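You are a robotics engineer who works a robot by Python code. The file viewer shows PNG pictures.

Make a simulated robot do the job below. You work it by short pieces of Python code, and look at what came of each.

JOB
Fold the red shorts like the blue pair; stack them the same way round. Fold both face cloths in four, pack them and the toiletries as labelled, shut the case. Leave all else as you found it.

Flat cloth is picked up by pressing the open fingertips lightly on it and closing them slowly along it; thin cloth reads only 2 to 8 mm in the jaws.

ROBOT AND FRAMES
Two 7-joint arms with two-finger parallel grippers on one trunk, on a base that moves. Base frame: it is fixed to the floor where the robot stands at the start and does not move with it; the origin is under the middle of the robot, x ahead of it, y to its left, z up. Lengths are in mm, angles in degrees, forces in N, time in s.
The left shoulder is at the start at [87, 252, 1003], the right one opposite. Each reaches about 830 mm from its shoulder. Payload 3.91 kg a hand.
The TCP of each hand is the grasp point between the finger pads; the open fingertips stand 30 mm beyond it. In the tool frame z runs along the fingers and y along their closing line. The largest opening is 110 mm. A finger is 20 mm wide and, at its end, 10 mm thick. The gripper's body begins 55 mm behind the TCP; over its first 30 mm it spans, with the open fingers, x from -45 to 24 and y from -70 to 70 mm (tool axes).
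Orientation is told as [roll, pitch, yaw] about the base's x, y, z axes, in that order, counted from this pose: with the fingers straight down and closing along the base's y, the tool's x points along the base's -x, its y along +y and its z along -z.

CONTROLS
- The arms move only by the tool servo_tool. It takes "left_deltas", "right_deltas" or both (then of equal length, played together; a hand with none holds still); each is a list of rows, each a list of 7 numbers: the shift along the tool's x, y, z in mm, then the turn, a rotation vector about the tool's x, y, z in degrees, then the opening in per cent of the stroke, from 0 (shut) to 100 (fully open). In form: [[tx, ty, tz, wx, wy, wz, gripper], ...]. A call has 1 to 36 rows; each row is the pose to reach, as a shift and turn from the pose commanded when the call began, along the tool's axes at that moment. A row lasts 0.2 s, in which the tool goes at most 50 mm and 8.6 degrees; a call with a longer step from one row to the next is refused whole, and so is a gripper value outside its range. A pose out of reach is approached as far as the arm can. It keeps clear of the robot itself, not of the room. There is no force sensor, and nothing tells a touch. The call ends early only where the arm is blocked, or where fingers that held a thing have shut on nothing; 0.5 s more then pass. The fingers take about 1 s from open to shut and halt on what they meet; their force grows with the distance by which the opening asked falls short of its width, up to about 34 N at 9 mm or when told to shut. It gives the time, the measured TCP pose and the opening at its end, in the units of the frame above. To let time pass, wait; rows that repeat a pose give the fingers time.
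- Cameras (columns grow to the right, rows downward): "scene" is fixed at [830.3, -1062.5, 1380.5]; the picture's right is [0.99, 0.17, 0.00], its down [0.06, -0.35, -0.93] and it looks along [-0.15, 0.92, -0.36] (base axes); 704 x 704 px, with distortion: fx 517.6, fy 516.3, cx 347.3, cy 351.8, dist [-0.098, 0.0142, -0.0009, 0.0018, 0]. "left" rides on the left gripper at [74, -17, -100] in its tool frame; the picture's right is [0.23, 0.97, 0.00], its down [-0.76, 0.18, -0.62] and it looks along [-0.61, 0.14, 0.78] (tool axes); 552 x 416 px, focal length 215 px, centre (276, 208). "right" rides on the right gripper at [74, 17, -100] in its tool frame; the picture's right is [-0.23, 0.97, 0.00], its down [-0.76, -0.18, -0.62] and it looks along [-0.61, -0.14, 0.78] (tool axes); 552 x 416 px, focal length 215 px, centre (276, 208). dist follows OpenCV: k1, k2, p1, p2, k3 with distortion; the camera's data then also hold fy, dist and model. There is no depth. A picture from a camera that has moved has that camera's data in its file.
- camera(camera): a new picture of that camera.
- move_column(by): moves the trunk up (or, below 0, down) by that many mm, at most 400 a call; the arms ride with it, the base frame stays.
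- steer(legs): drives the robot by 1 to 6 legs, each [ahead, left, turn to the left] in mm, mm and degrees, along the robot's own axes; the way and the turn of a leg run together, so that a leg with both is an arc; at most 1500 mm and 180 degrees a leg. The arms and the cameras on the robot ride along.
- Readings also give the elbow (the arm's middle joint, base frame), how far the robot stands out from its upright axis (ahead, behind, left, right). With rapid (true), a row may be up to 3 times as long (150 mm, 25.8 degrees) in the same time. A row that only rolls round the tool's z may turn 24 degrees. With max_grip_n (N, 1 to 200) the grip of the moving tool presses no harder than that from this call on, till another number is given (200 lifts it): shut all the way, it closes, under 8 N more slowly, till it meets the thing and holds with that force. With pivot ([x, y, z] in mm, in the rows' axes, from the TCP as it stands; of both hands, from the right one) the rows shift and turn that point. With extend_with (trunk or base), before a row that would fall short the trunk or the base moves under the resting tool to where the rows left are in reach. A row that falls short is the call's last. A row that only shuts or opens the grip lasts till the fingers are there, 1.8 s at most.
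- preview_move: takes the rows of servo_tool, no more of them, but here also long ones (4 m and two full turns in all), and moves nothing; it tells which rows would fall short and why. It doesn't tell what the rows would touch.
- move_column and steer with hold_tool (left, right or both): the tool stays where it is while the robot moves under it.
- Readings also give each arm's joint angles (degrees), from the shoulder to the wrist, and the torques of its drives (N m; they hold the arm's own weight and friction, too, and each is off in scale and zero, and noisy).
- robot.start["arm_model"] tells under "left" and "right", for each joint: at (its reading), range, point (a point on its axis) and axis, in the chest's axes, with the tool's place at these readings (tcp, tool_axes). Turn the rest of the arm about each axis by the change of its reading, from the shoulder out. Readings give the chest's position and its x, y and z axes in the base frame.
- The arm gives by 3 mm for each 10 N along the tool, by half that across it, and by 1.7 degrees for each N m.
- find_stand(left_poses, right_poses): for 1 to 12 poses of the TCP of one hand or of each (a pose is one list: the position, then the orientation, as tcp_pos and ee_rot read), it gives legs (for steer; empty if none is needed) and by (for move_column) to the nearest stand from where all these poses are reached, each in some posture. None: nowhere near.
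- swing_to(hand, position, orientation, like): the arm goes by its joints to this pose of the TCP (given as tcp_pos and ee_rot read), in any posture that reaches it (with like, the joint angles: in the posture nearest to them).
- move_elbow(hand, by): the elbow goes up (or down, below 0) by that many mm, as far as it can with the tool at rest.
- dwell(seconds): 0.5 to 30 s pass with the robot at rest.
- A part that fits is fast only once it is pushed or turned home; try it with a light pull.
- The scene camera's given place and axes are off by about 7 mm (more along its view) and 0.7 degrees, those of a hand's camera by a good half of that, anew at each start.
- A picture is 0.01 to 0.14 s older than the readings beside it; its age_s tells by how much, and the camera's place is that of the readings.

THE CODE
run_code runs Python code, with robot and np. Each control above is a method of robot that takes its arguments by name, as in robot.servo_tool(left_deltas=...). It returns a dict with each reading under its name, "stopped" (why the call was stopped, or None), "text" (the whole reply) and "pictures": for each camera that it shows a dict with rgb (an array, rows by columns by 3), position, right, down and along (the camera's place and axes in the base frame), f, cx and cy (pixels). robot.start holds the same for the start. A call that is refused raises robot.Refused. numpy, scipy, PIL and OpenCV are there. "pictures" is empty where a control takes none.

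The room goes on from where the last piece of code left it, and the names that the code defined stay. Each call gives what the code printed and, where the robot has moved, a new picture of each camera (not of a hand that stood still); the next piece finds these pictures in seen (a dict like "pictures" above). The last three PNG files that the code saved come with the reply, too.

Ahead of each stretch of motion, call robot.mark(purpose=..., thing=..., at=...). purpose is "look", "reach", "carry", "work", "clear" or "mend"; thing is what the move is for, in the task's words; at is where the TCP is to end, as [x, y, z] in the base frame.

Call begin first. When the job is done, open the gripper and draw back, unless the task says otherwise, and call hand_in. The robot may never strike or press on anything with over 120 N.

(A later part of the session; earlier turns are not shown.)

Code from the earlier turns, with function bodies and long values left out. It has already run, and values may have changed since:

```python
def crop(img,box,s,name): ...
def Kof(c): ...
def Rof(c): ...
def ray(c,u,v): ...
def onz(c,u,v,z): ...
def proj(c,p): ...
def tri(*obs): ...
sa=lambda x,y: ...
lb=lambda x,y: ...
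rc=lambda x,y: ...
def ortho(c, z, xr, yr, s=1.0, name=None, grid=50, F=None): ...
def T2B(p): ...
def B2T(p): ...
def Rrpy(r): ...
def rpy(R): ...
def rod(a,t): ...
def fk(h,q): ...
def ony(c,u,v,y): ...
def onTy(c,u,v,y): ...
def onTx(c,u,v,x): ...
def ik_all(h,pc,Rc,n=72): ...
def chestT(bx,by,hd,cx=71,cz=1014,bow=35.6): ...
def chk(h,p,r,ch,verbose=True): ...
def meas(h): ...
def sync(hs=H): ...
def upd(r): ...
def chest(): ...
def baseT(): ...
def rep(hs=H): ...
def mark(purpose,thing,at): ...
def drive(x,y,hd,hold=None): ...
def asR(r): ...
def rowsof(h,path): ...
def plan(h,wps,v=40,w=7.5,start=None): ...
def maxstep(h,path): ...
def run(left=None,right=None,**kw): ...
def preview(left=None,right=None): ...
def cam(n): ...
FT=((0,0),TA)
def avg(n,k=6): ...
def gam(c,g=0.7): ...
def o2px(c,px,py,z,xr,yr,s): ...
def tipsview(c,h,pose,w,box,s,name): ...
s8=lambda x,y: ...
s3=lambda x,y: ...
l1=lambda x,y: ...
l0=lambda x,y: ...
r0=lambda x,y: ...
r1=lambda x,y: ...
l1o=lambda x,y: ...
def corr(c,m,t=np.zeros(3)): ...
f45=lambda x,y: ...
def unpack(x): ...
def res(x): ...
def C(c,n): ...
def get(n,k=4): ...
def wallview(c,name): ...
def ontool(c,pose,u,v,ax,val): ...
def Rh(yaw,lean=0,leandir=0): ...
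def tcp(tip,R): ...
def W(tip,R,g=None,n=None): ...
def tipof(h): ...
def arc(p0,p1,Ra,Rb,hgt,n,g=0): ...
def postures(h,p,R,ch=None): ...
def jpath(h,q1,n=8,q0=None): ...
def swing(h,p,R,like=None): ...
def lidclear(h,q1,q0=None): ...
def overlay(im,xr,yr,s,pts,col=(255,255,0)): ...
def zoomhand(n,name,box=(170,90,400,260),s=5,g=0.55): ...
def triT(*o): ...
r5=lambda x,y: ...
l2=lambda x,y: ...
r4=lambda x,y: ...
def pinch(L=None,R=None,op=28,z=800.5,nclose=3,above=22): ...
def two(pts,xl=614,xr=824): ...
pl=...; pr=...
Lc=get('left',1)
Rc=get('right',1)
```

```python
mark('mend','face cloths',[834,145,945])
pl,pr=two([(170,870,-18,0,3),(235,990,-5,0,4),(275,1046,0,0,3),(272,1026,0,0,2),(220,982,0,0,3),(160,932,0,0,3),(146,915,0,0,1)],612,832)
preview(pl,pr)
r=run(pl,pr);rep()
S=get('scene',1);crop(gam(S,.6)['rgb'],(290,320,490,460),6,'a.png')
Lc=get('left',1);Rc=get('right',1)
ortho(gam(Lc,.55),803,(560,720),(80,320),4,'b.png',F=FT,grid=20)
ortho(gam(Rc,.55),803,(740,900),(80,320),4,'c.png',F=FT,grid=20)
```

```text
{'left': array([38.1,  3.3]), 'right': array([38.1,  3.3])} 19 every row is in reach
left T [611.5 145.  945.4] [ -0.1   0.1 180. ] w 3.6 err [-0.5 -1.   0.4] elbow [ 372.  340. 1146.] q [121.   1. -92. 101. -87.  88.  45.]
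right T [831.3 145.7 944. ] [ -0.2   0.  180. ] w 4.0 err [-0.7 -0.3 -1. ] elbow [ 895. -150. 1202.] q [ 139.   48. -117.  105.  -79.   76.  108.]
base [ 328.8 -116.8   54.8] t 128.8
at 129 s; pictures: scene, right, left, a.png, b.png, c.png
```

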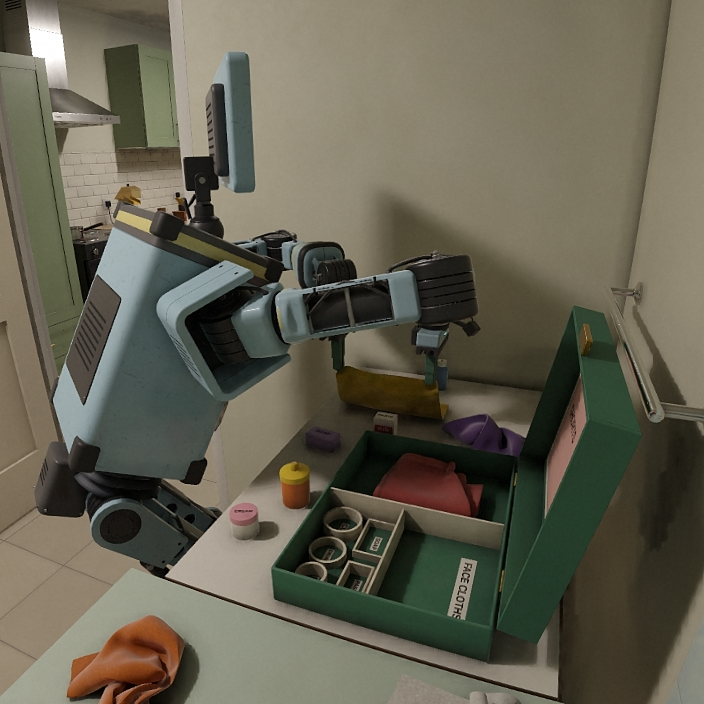

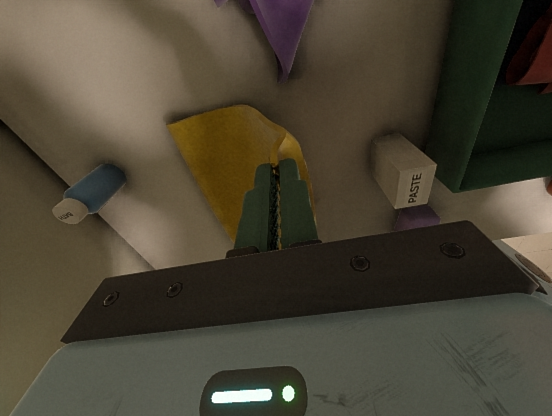

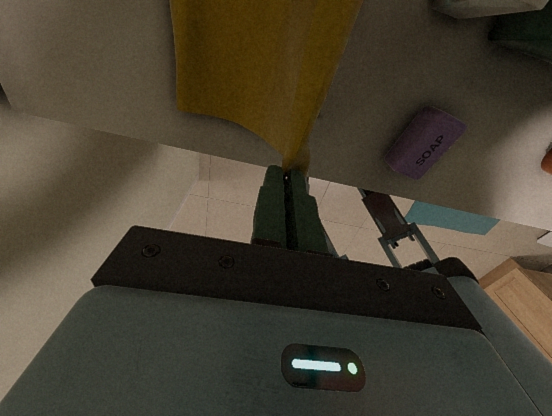

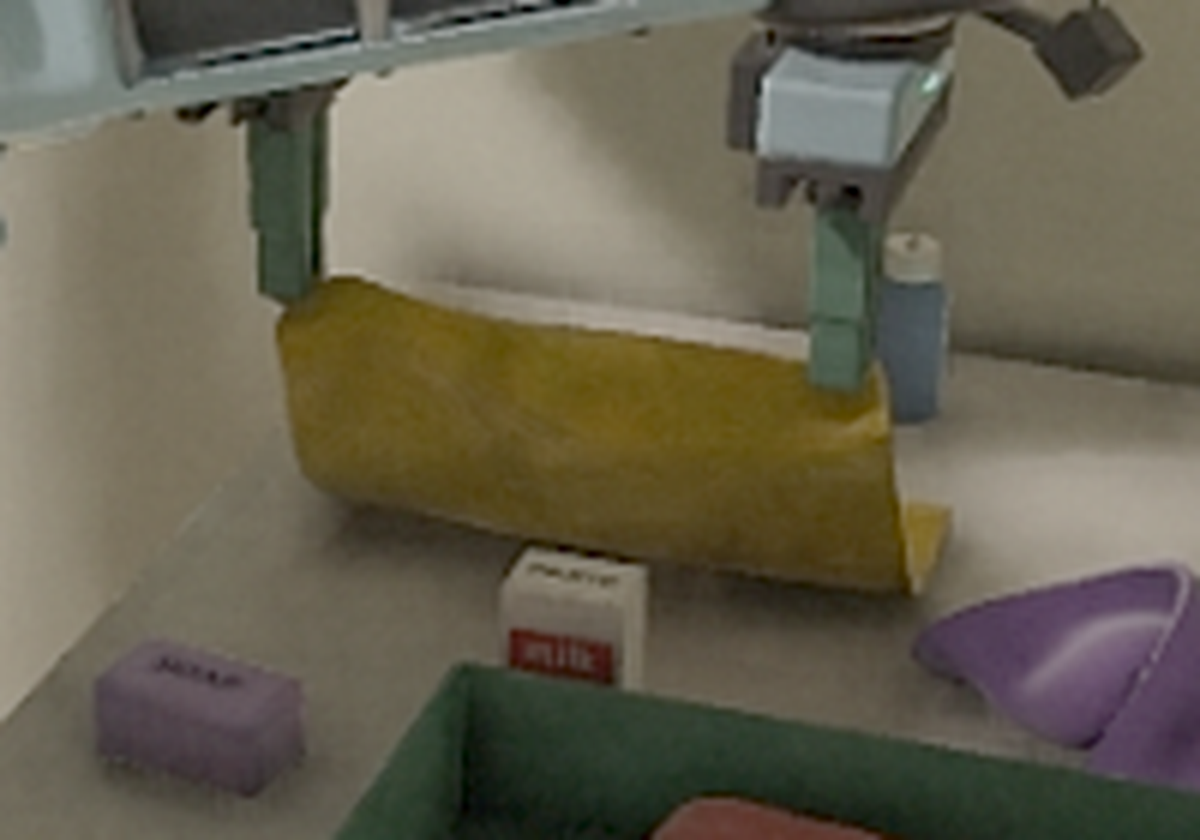

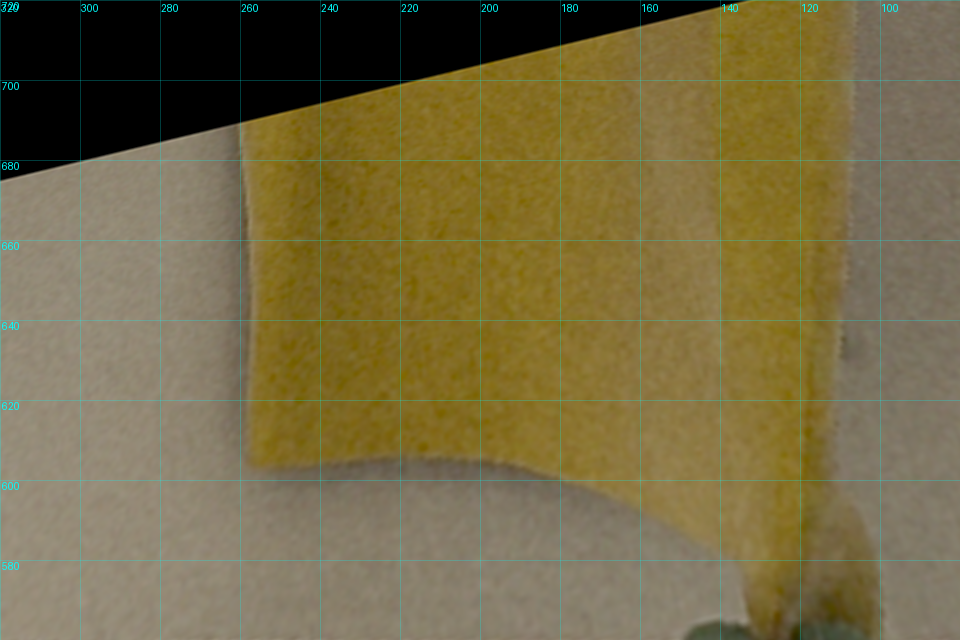

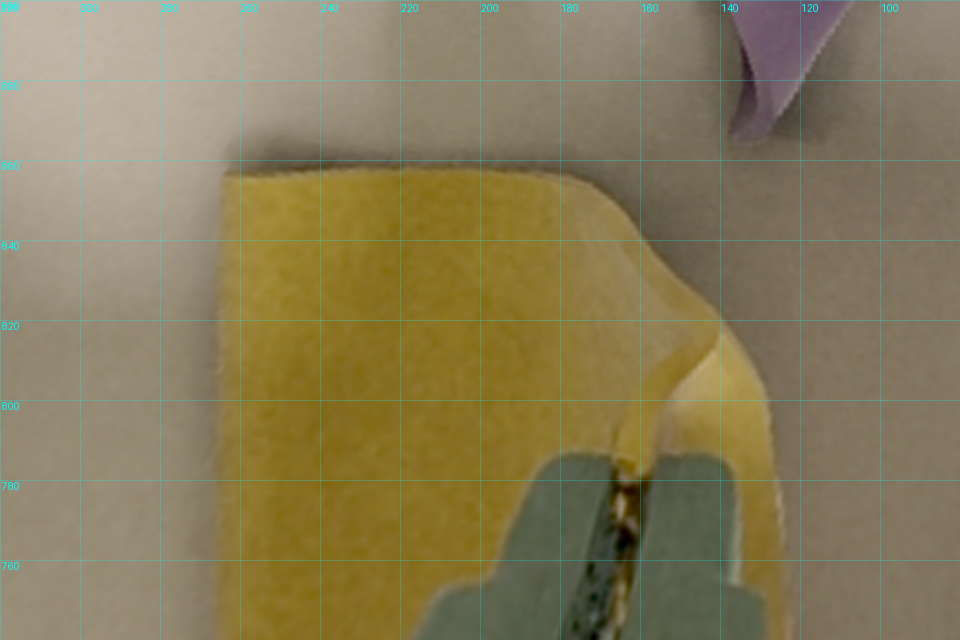

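```python
mark('work','face cloths',[838,246,842])
pl=plan('left',[W([614,172,885],Rh(180,3,90),0,2),W([617,208,847],Rh(180,6,90),0,2),W([618,238,813],Rh(180,8,90),0,3)])
pr=plan('right',[W([835,175,885],Rh(-180,3,90),0,2),W([838,212,847],Rh(-180,6,90),0,2),W([839,244,813],Rh(-180,8,90),0,3)])
r=run(pl,pr);rep()
Lc=get('left',1);Rc=get('right',1)
ortho(gam(Lc,.55),806,(560,720),(80,320),4,'b.png',F=FT,grid=20)
ortho(gam(Rc,.55),806,(740,900),(80,320),4,'c.png',F=FT,grid=20)
```

```text
left T [617.6 242.1 843.3] [  7.9   0.  179.9] w 3.6 err [-0.4 -0.1  0.6] elbow [ 329.  366. 1079.] q [110.  10. -97.  88. -90.  79.  23.]
right T [837.2 248.2 842.3] [  8.2  -0.2 179.9] w 4.0 err [-1.8  0.  -0.4] elbow [ 846.  -14. 1136.] q [ 122.   24. -116.   70.  -76.   77.   97.]
base [ 328.7 -116.8   54.8] t 130.8
at 131 s; pictures: scene, right, left, b.png, c.png
```

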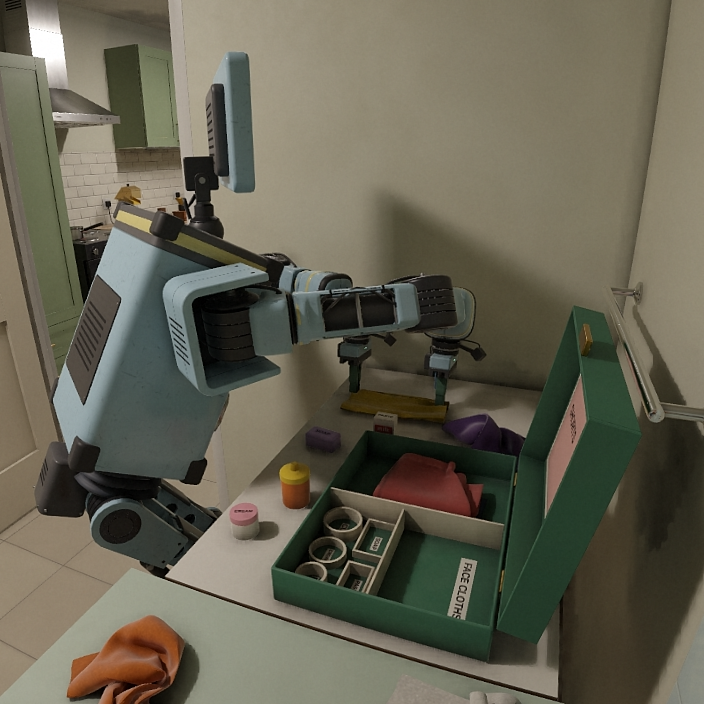

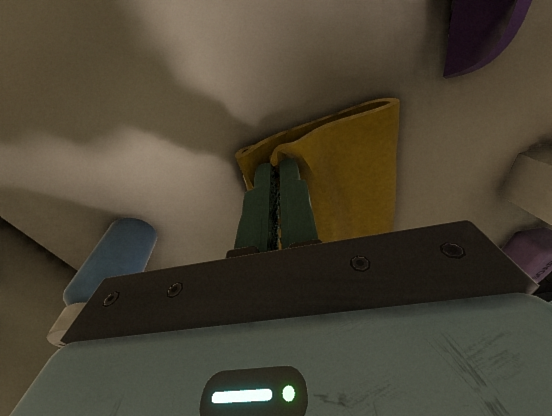

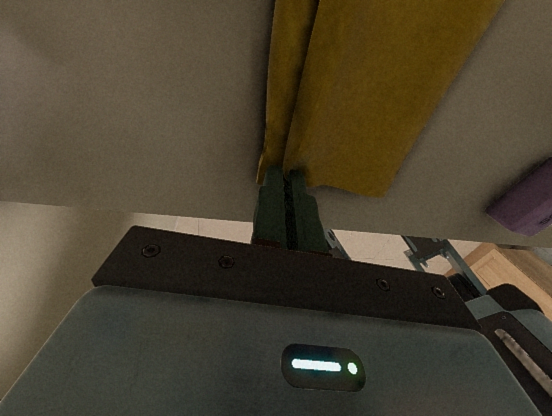

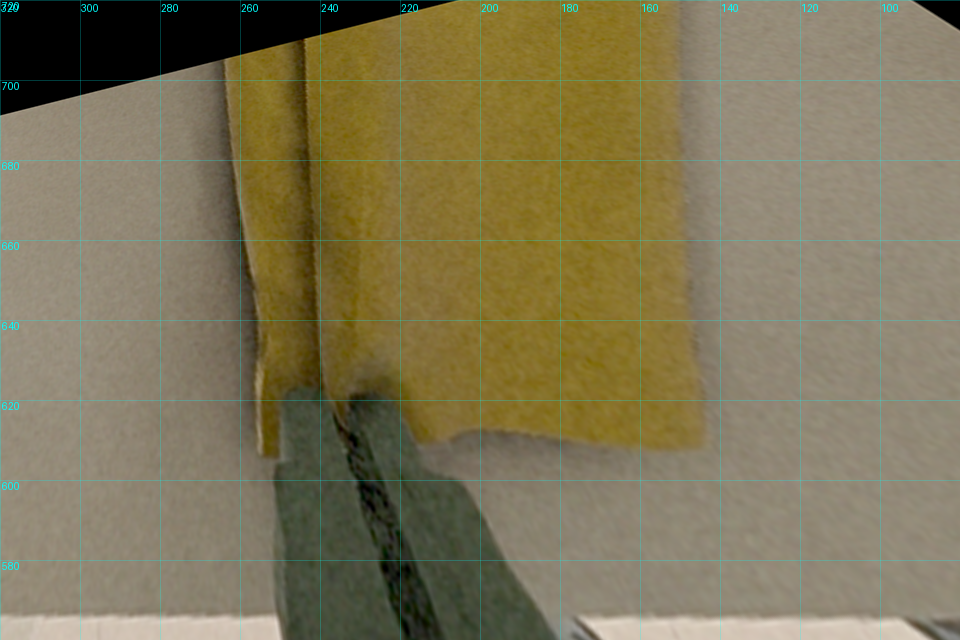

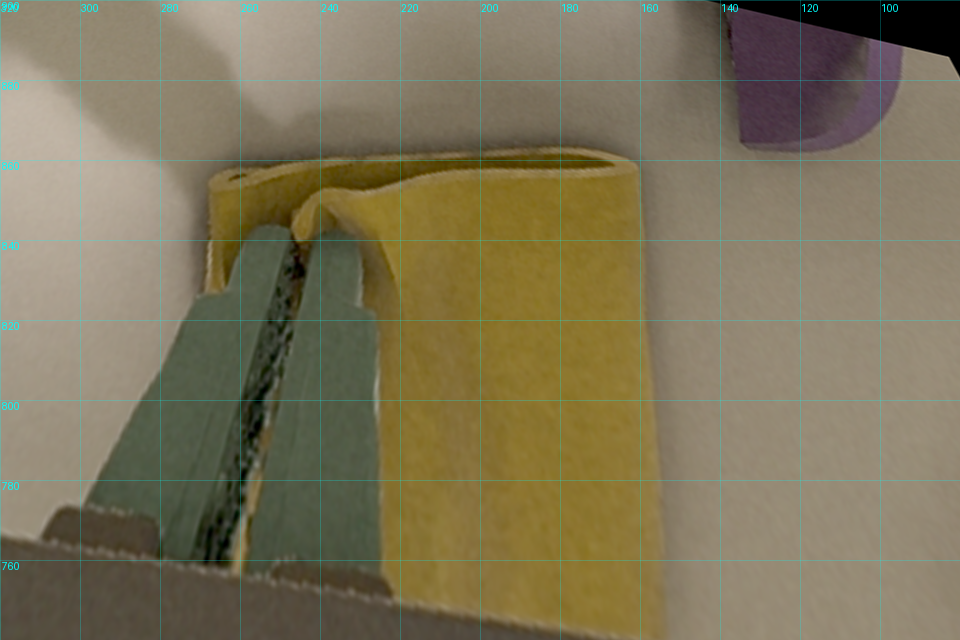

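```python
Rc=get('right',3);Lc=get('left',3)
crop(gam(Rc,.5)['rgb'],(220,85,410,200),7,'a.png')
crop(gam(Lc,.5)['rgb'],(220,90,410,220),7,'b.png')
crop(gam(get('scene',3),.5)['rgb'],(325,370,465,435),10,'c.png')
```

```text
at 131 s; pictures: a.png, b.png, c.png
```

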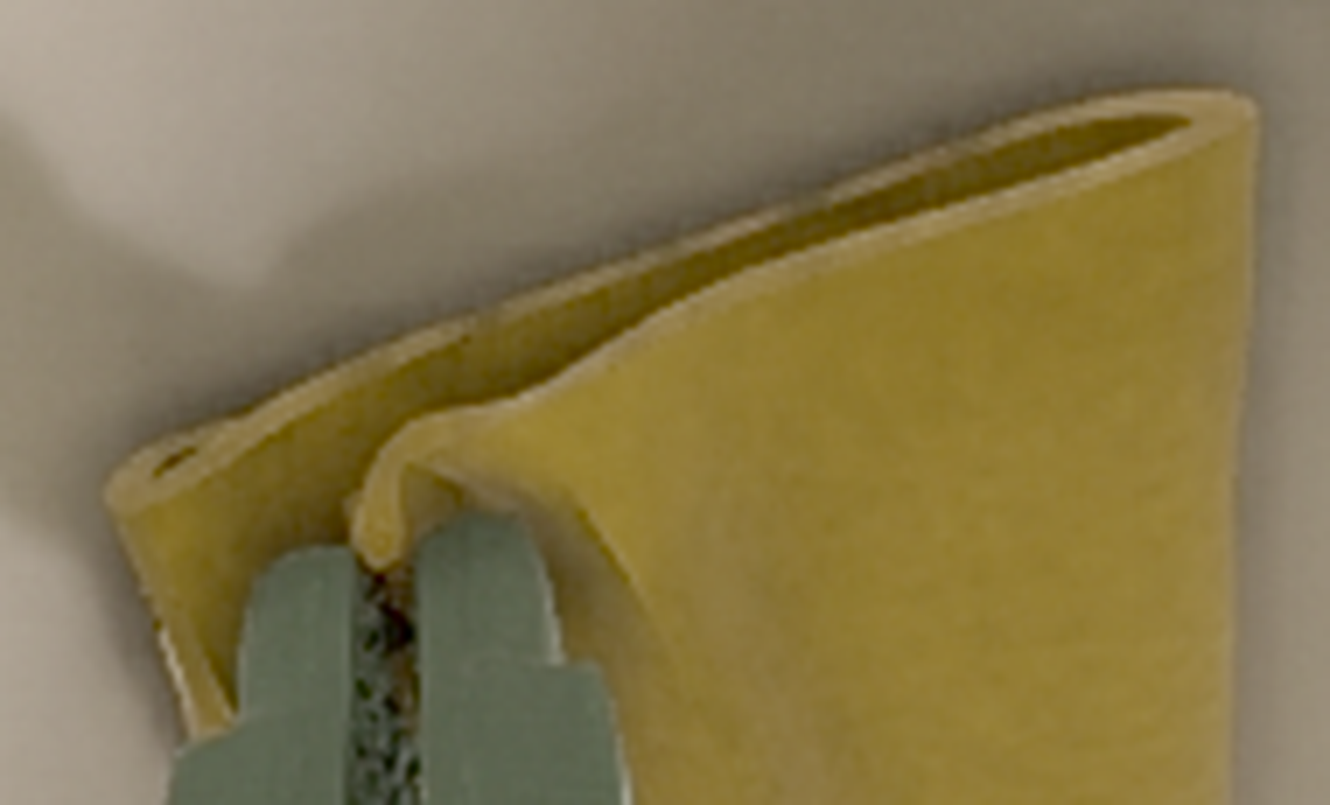

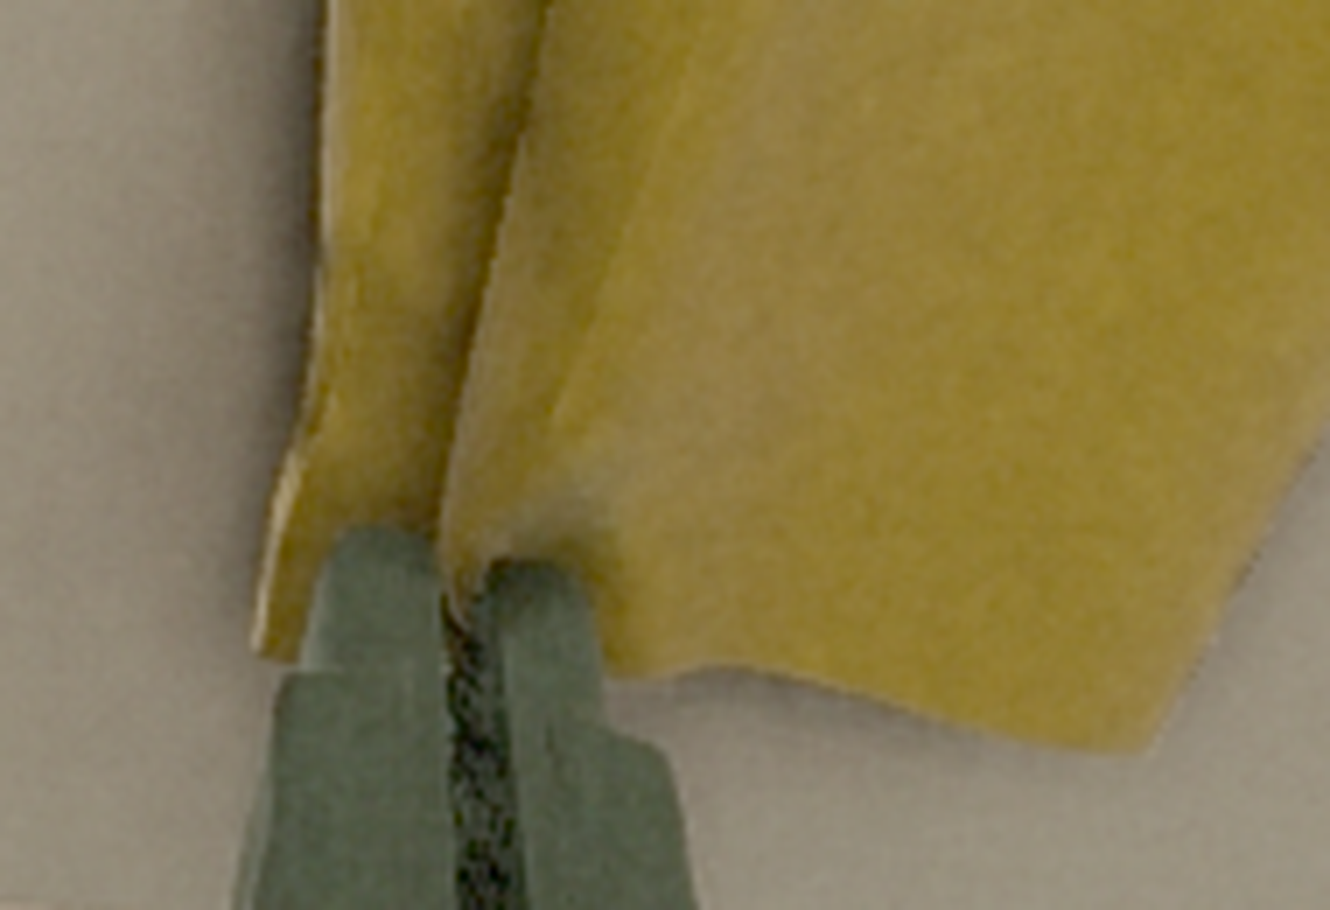

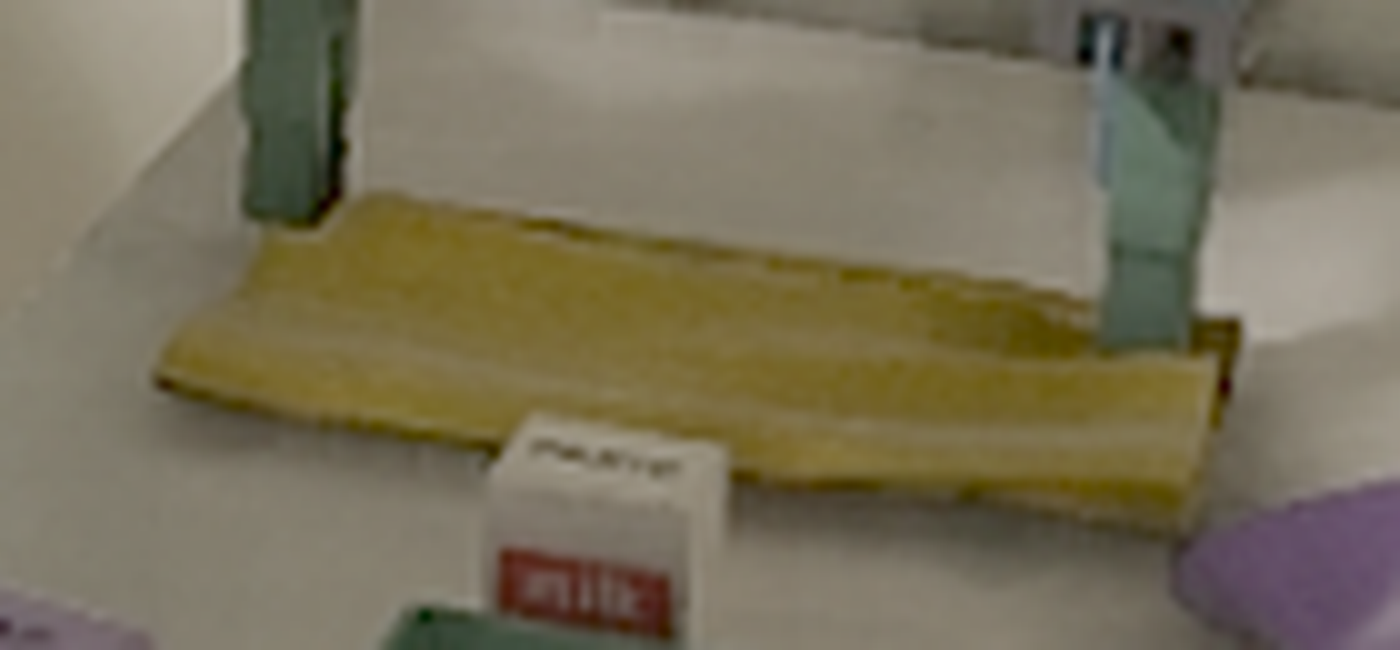

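```python
mark('mend','face cloths',[832,125,945])
pl,pr=two([(240,900,0,0,3),(270,1030,0,0,4),(300,1076,0,0,3),(296,1068,0,0,2),(266,1043,0,0,2),(213,995,0,0,3),(150,940,0,0,3),(124,916,0,0,2)],612,832)
preview(pl,pr)
r=run(pl,pr);rep()
Lc=get('left',1);Rc=get('right',2)
crop(gam(Rc,.5)['rgb'],(120,70,340,220),6,'a.png')
ortho(gam(Lc,.55),803,(560,720),(80,320),4,'b.png',F=FT,grid=20)
ortho(gam(Rc,.55),803,(740,900),(80,320),4,'c.png',F=FT,grid=20)
```

```text
{'left': array([37.2,  2.7]), 'right': array([37.2,  2.7])} 22 every row is in reach
left T [611.8 123.6 946.2] [   0.2   -0.1 -179.9] w 3.6 err [-0.2 -0.4  0.2] elbow [ 383.  330. 1156.] q [123.  -1. -93. 101. -86.  86.  48.]
right T [831.  123.7 944.9] [  0.3   0.  179.9] w 4.0 err [-1.  -0.3 -1.1] elbow [ 899. -170. 1199.] q [ 139.   51. -116.  109.  -80.   77.  109.]
base [ 328.8 -116.8   54.8] t 135.6
at 136 s; pictures: scene, right, left, a.png, b.png, c.png
```

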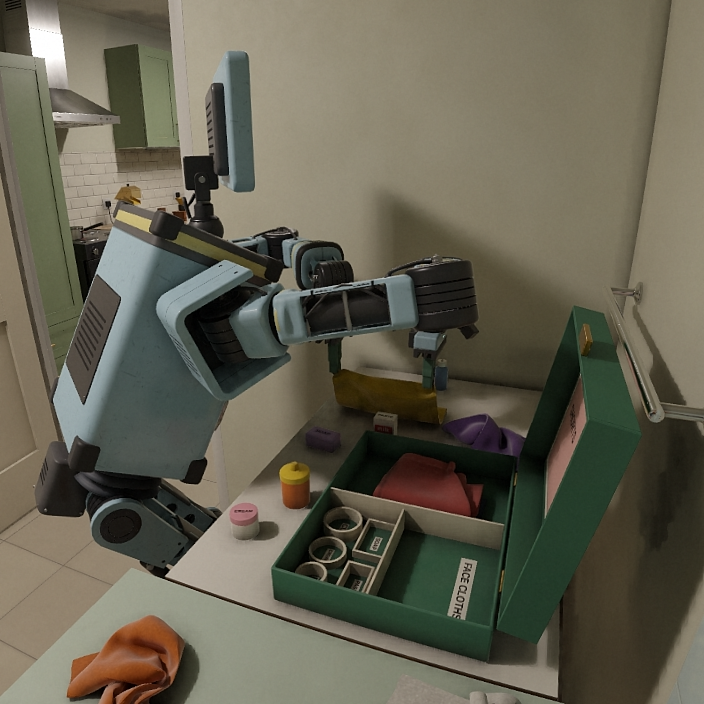

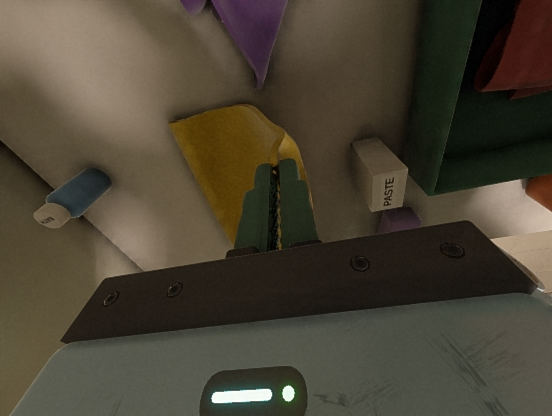

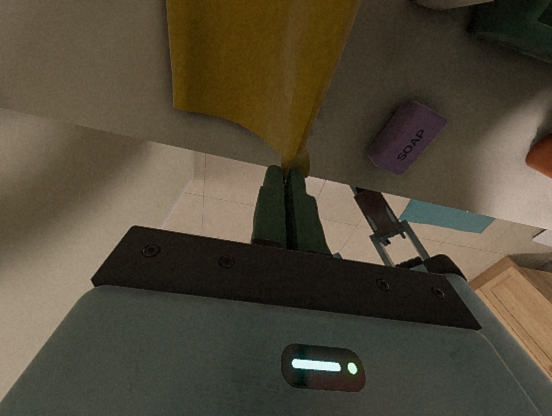

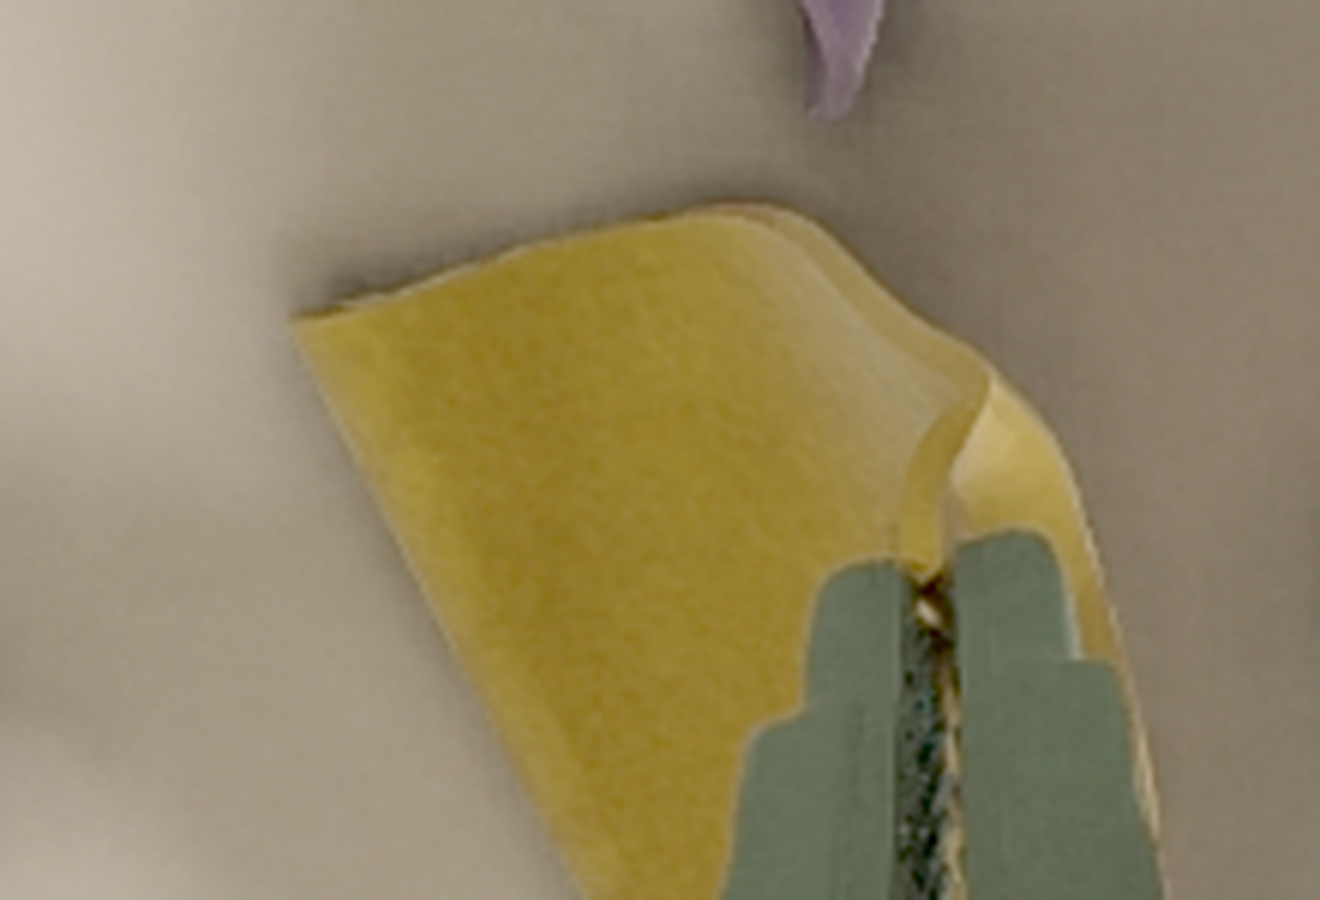

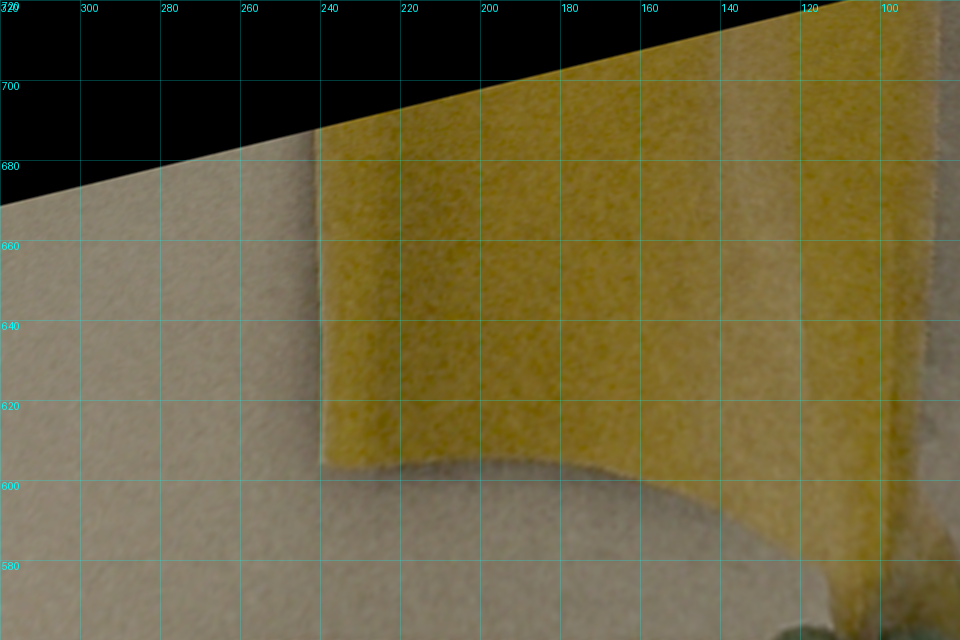

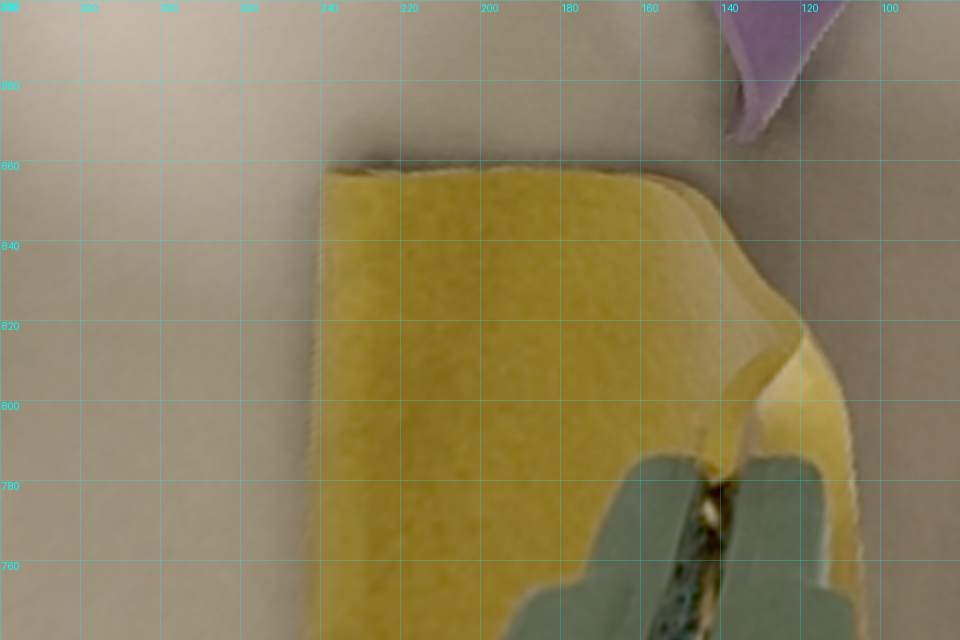

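```python
mark('work','face cloths',[838,226,842])
pl=plan('left',[W([614,152,885],Rh(180,3,90),0,2),W([617,190,847],Rh(180,6,90),0,2),W([618,222,813],Rh(180,8,90),0,3)])
pr=plan('right',[W([835,152,885],Rh(-180,3,90),0,2),W([838,190,847],Rh(-180,6,90),0,2),W([839,222,813],Rh(-180,8,90),0,3)])
r=run(pl,pr);rep()
Lc=get('left',1);Rc=get('right',2)
crop(gam(Rc,.5)['rgb'],(220,85,410,200),7,'a.png')
ortho(gam(Lc,.55),806,(560,720),(80,320),4,'b.png',F=FT,grid=20)
ortho(gam(Rc,.55),806,(740,900),(80,320),4,'c.png',F=FT,grid=20)
```

```text
left T [617.6 226.2 842.4] [  8.   0. 180.] w 3.6 err [-0.4  0.  -0.3] elbow [ 335.  364. 1082.] q [111.   9. -98.  90. -90.  77.  26.]
right T [837.3 226.  842.1] [  8.   -0.4 179.8] w 4.0 err [-1.7 -0.2 -0.6] elbow [ 859.  -34. 1143.] q [ 123.   28. -118.   76.  -77.   75.   99.]
base [ 328.7 -116.8   54.8] t 137.7
at 138 s; pictures: scene, right, left, a.png, b.png, c.png
```

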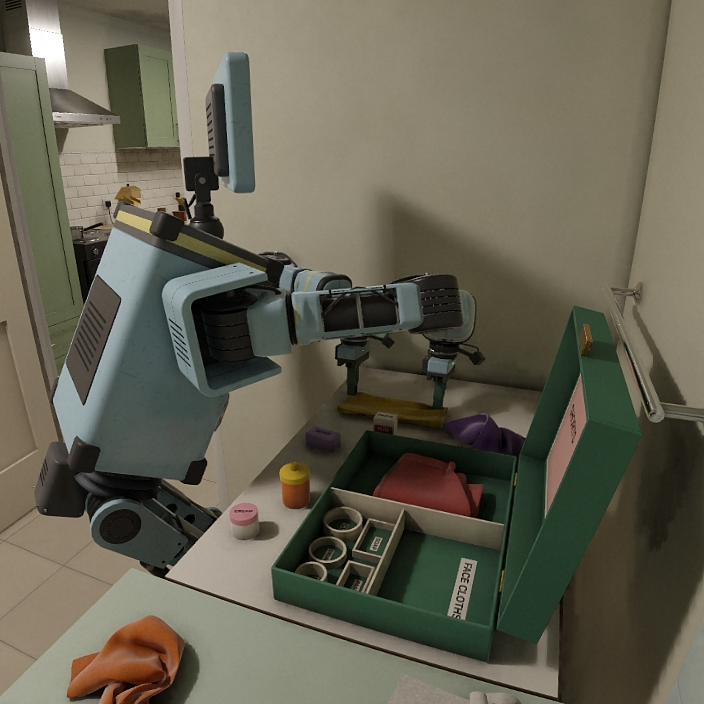

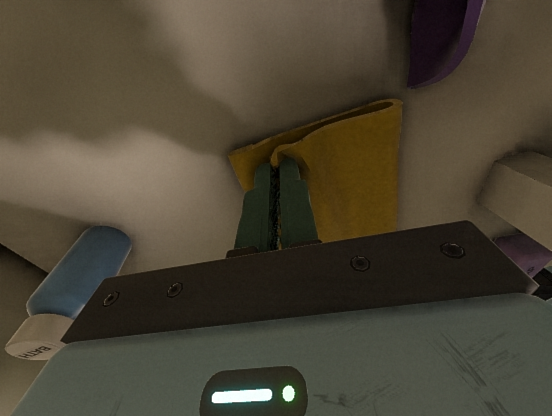

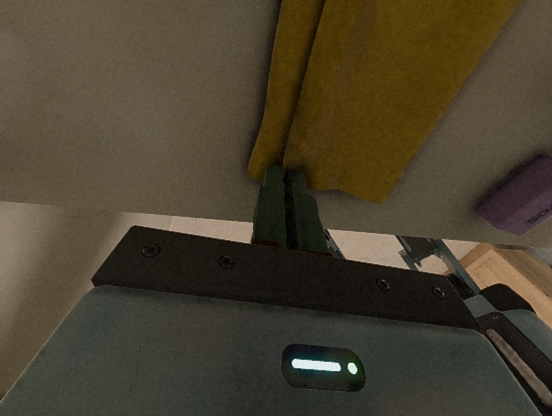

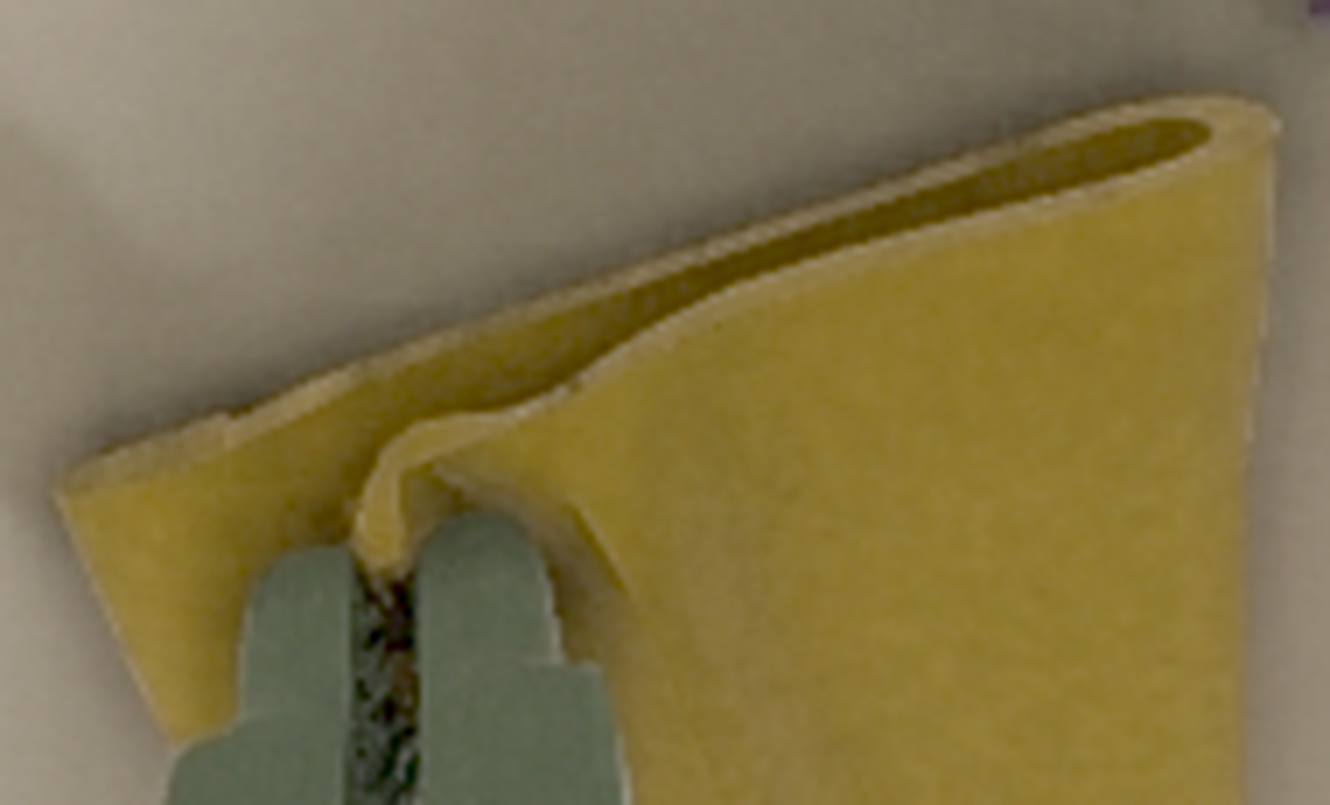

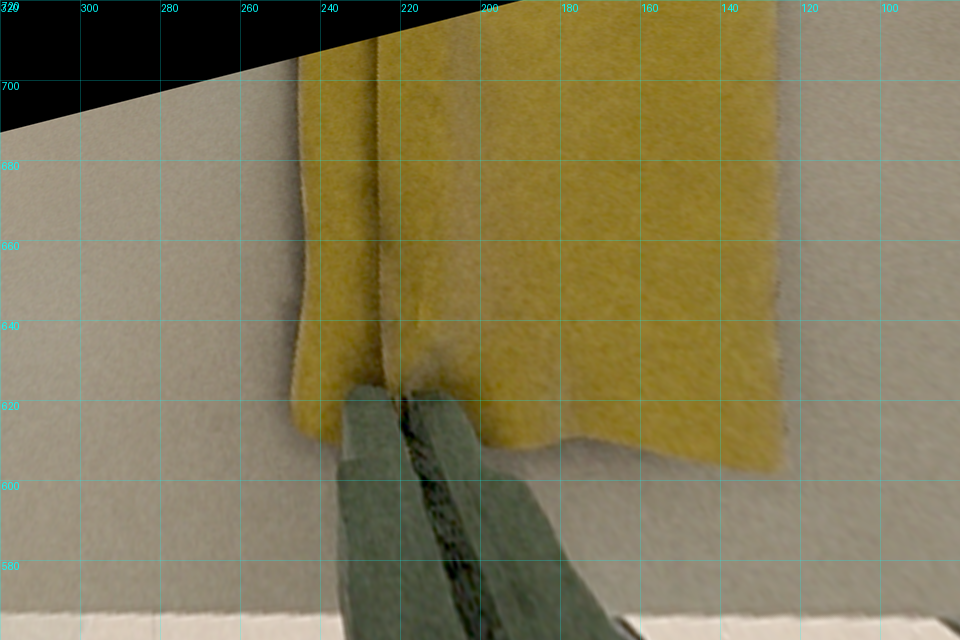

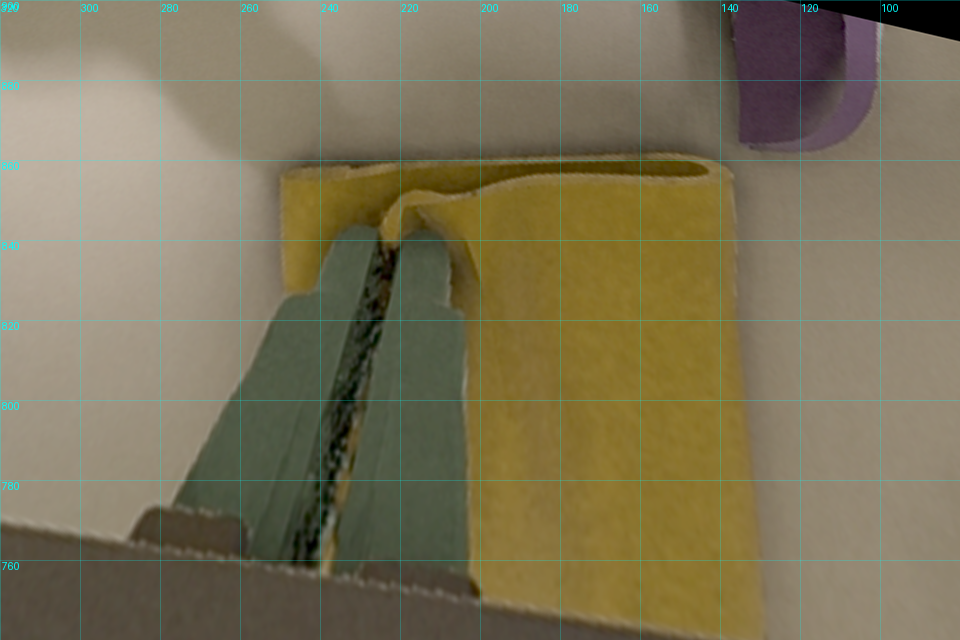

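```python
mark('clear','face cloths',[842,195,920])
RLr,RRr=Rh(180,8,90),Rh(-180,8,90)
run(plan('left',[W([618,228,815],RLr,0,1),W([618,228,815],RLr,24,1)]),plan('right',[W([839,228,815],RRr,0,1),W([839,228,815],RRr,24,1)]))
pl=plan('left',[W([618,236,865],RLr,24,3),W([590,245,950],Rh(180),30,4),W([570,240,1000],Rh(180),30,7)])
pr=plan('right',[W([839,236,862],RRr,24,3),W([842,215,890],Rh(-145),34,5),W([843,195,885],Rh(-98),40,6)])
r=run(pl,pr);rep()
Rc=get('right',2);Lc=get('left',2)
ortho(gam(Rc,.55),806,(580,900),(80,320),3.5,'a.png',F=FT,grid=20)
ortho(gam(Lc,.55),806,(560,720),(80,320),4,'b.png',F=FT,grid=20)
```

```text
left T [ 569.8  240.5 1030.3] [   0.    -0.1 -179.9] w 29.6 err [-0.2  0.5  0.3] elbow [ 295.  379. 1198.] q [130.  16. -88. 102. -77.  93.  32.]
right T [841.9 194.9 913.7] [  0.    0.  -97.9] w 40.0 err [-1.1 -0.1 -1.3] elbow [ 889. -103. 1170.] q [ 129.   41. -111.   93.  -82.   77.   22.]
base [ 328.7 -116.8   54.8] t 141.9
at 142 s; pictures: scene, right, left, a.png, b.png
```

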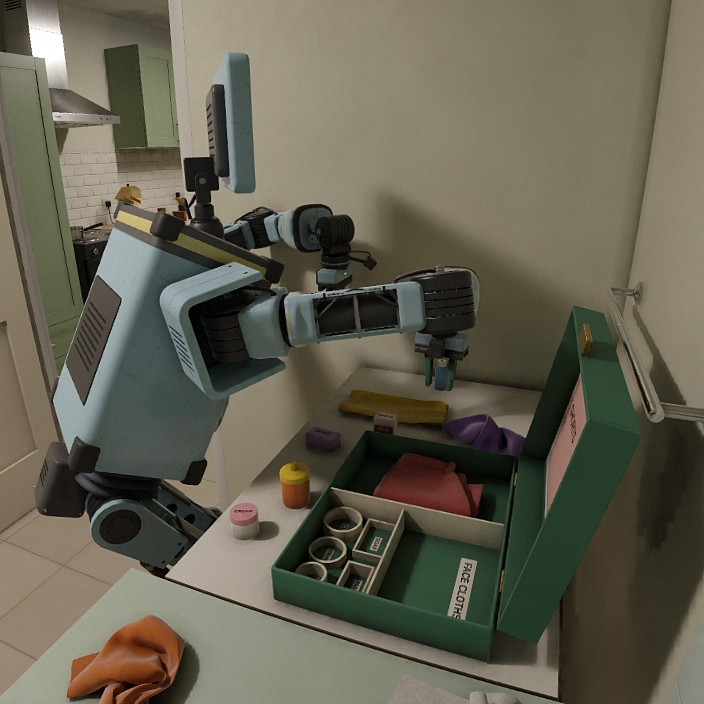

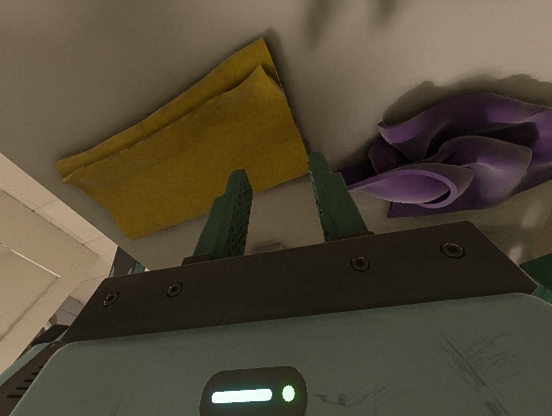

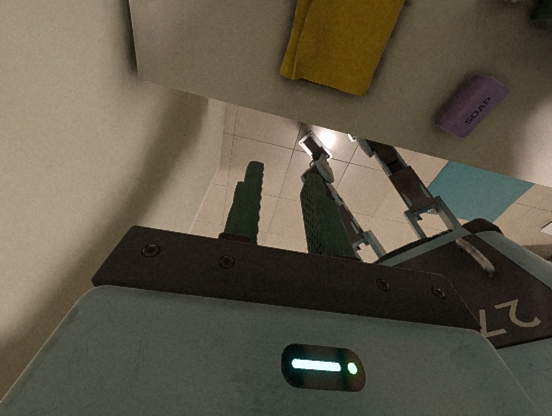

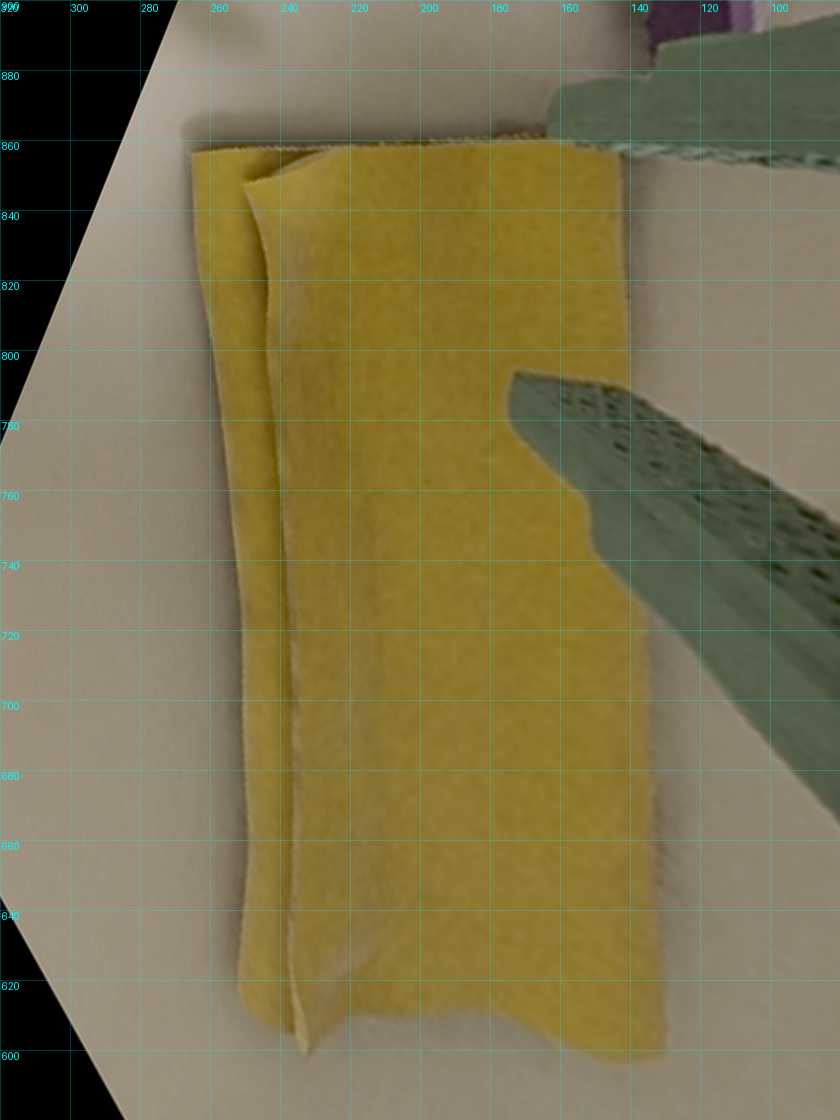

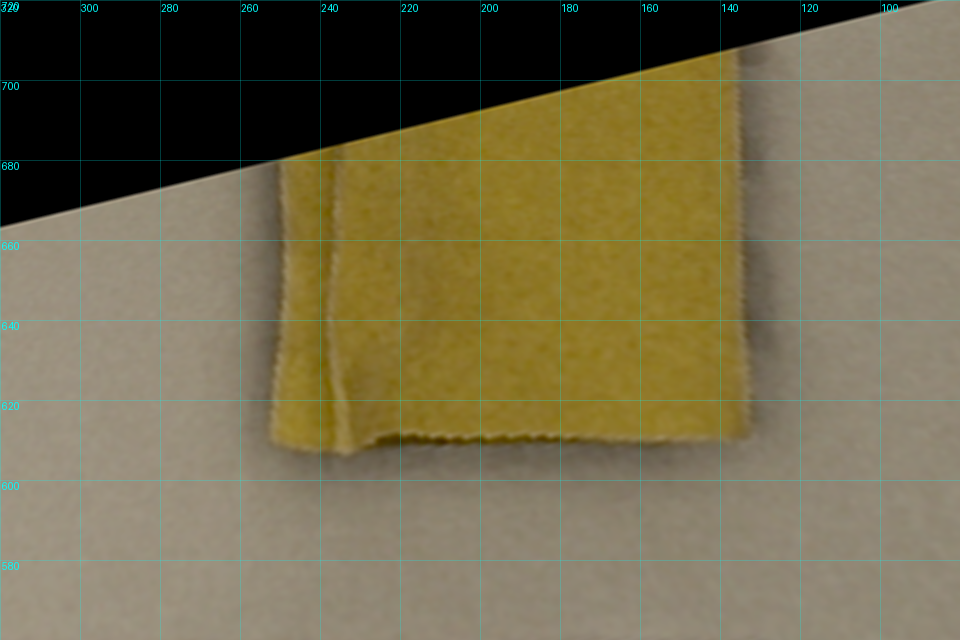

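```python
mark('reach','face cloths',[846,200,831])
r=pinch(None,(845,200,Rh(-92,3,0)),op=38,z=801.5)
mark('carry','face cloths',[830,200,1150])
pr=plan('right',[W([838,202,860],Rh(-90),0,3),W([815,205,1000],Rh(-62),0,5),W([825,200,1125],Rh(-15),0,6)])
preview(None,pr)
r=run(None,pr);rep(['right'])
S=get('scene',1);crop(gam(S,.6)['rgb'],(320,230,520,440),5,'a.png')
```

```text
touch {'right': array([844. , 200.3, 804.3])}
width {'right': 8.8}
{'right': array([30.8,  7.8])} 14 every row is in reach
right T [ 824.9  201.2 1154.6] [ -0.2   0.2 -14.9] w 7.6 err [-0.1  1.2 -0.4] elbow [ 860.  -93. 1256.] q [144.  35. -94.  80. -70. 105. -63.]
base [ 328.7 -116.8   54.8] t 153.0
at 153 s; pictures: scene, right, a.png
```

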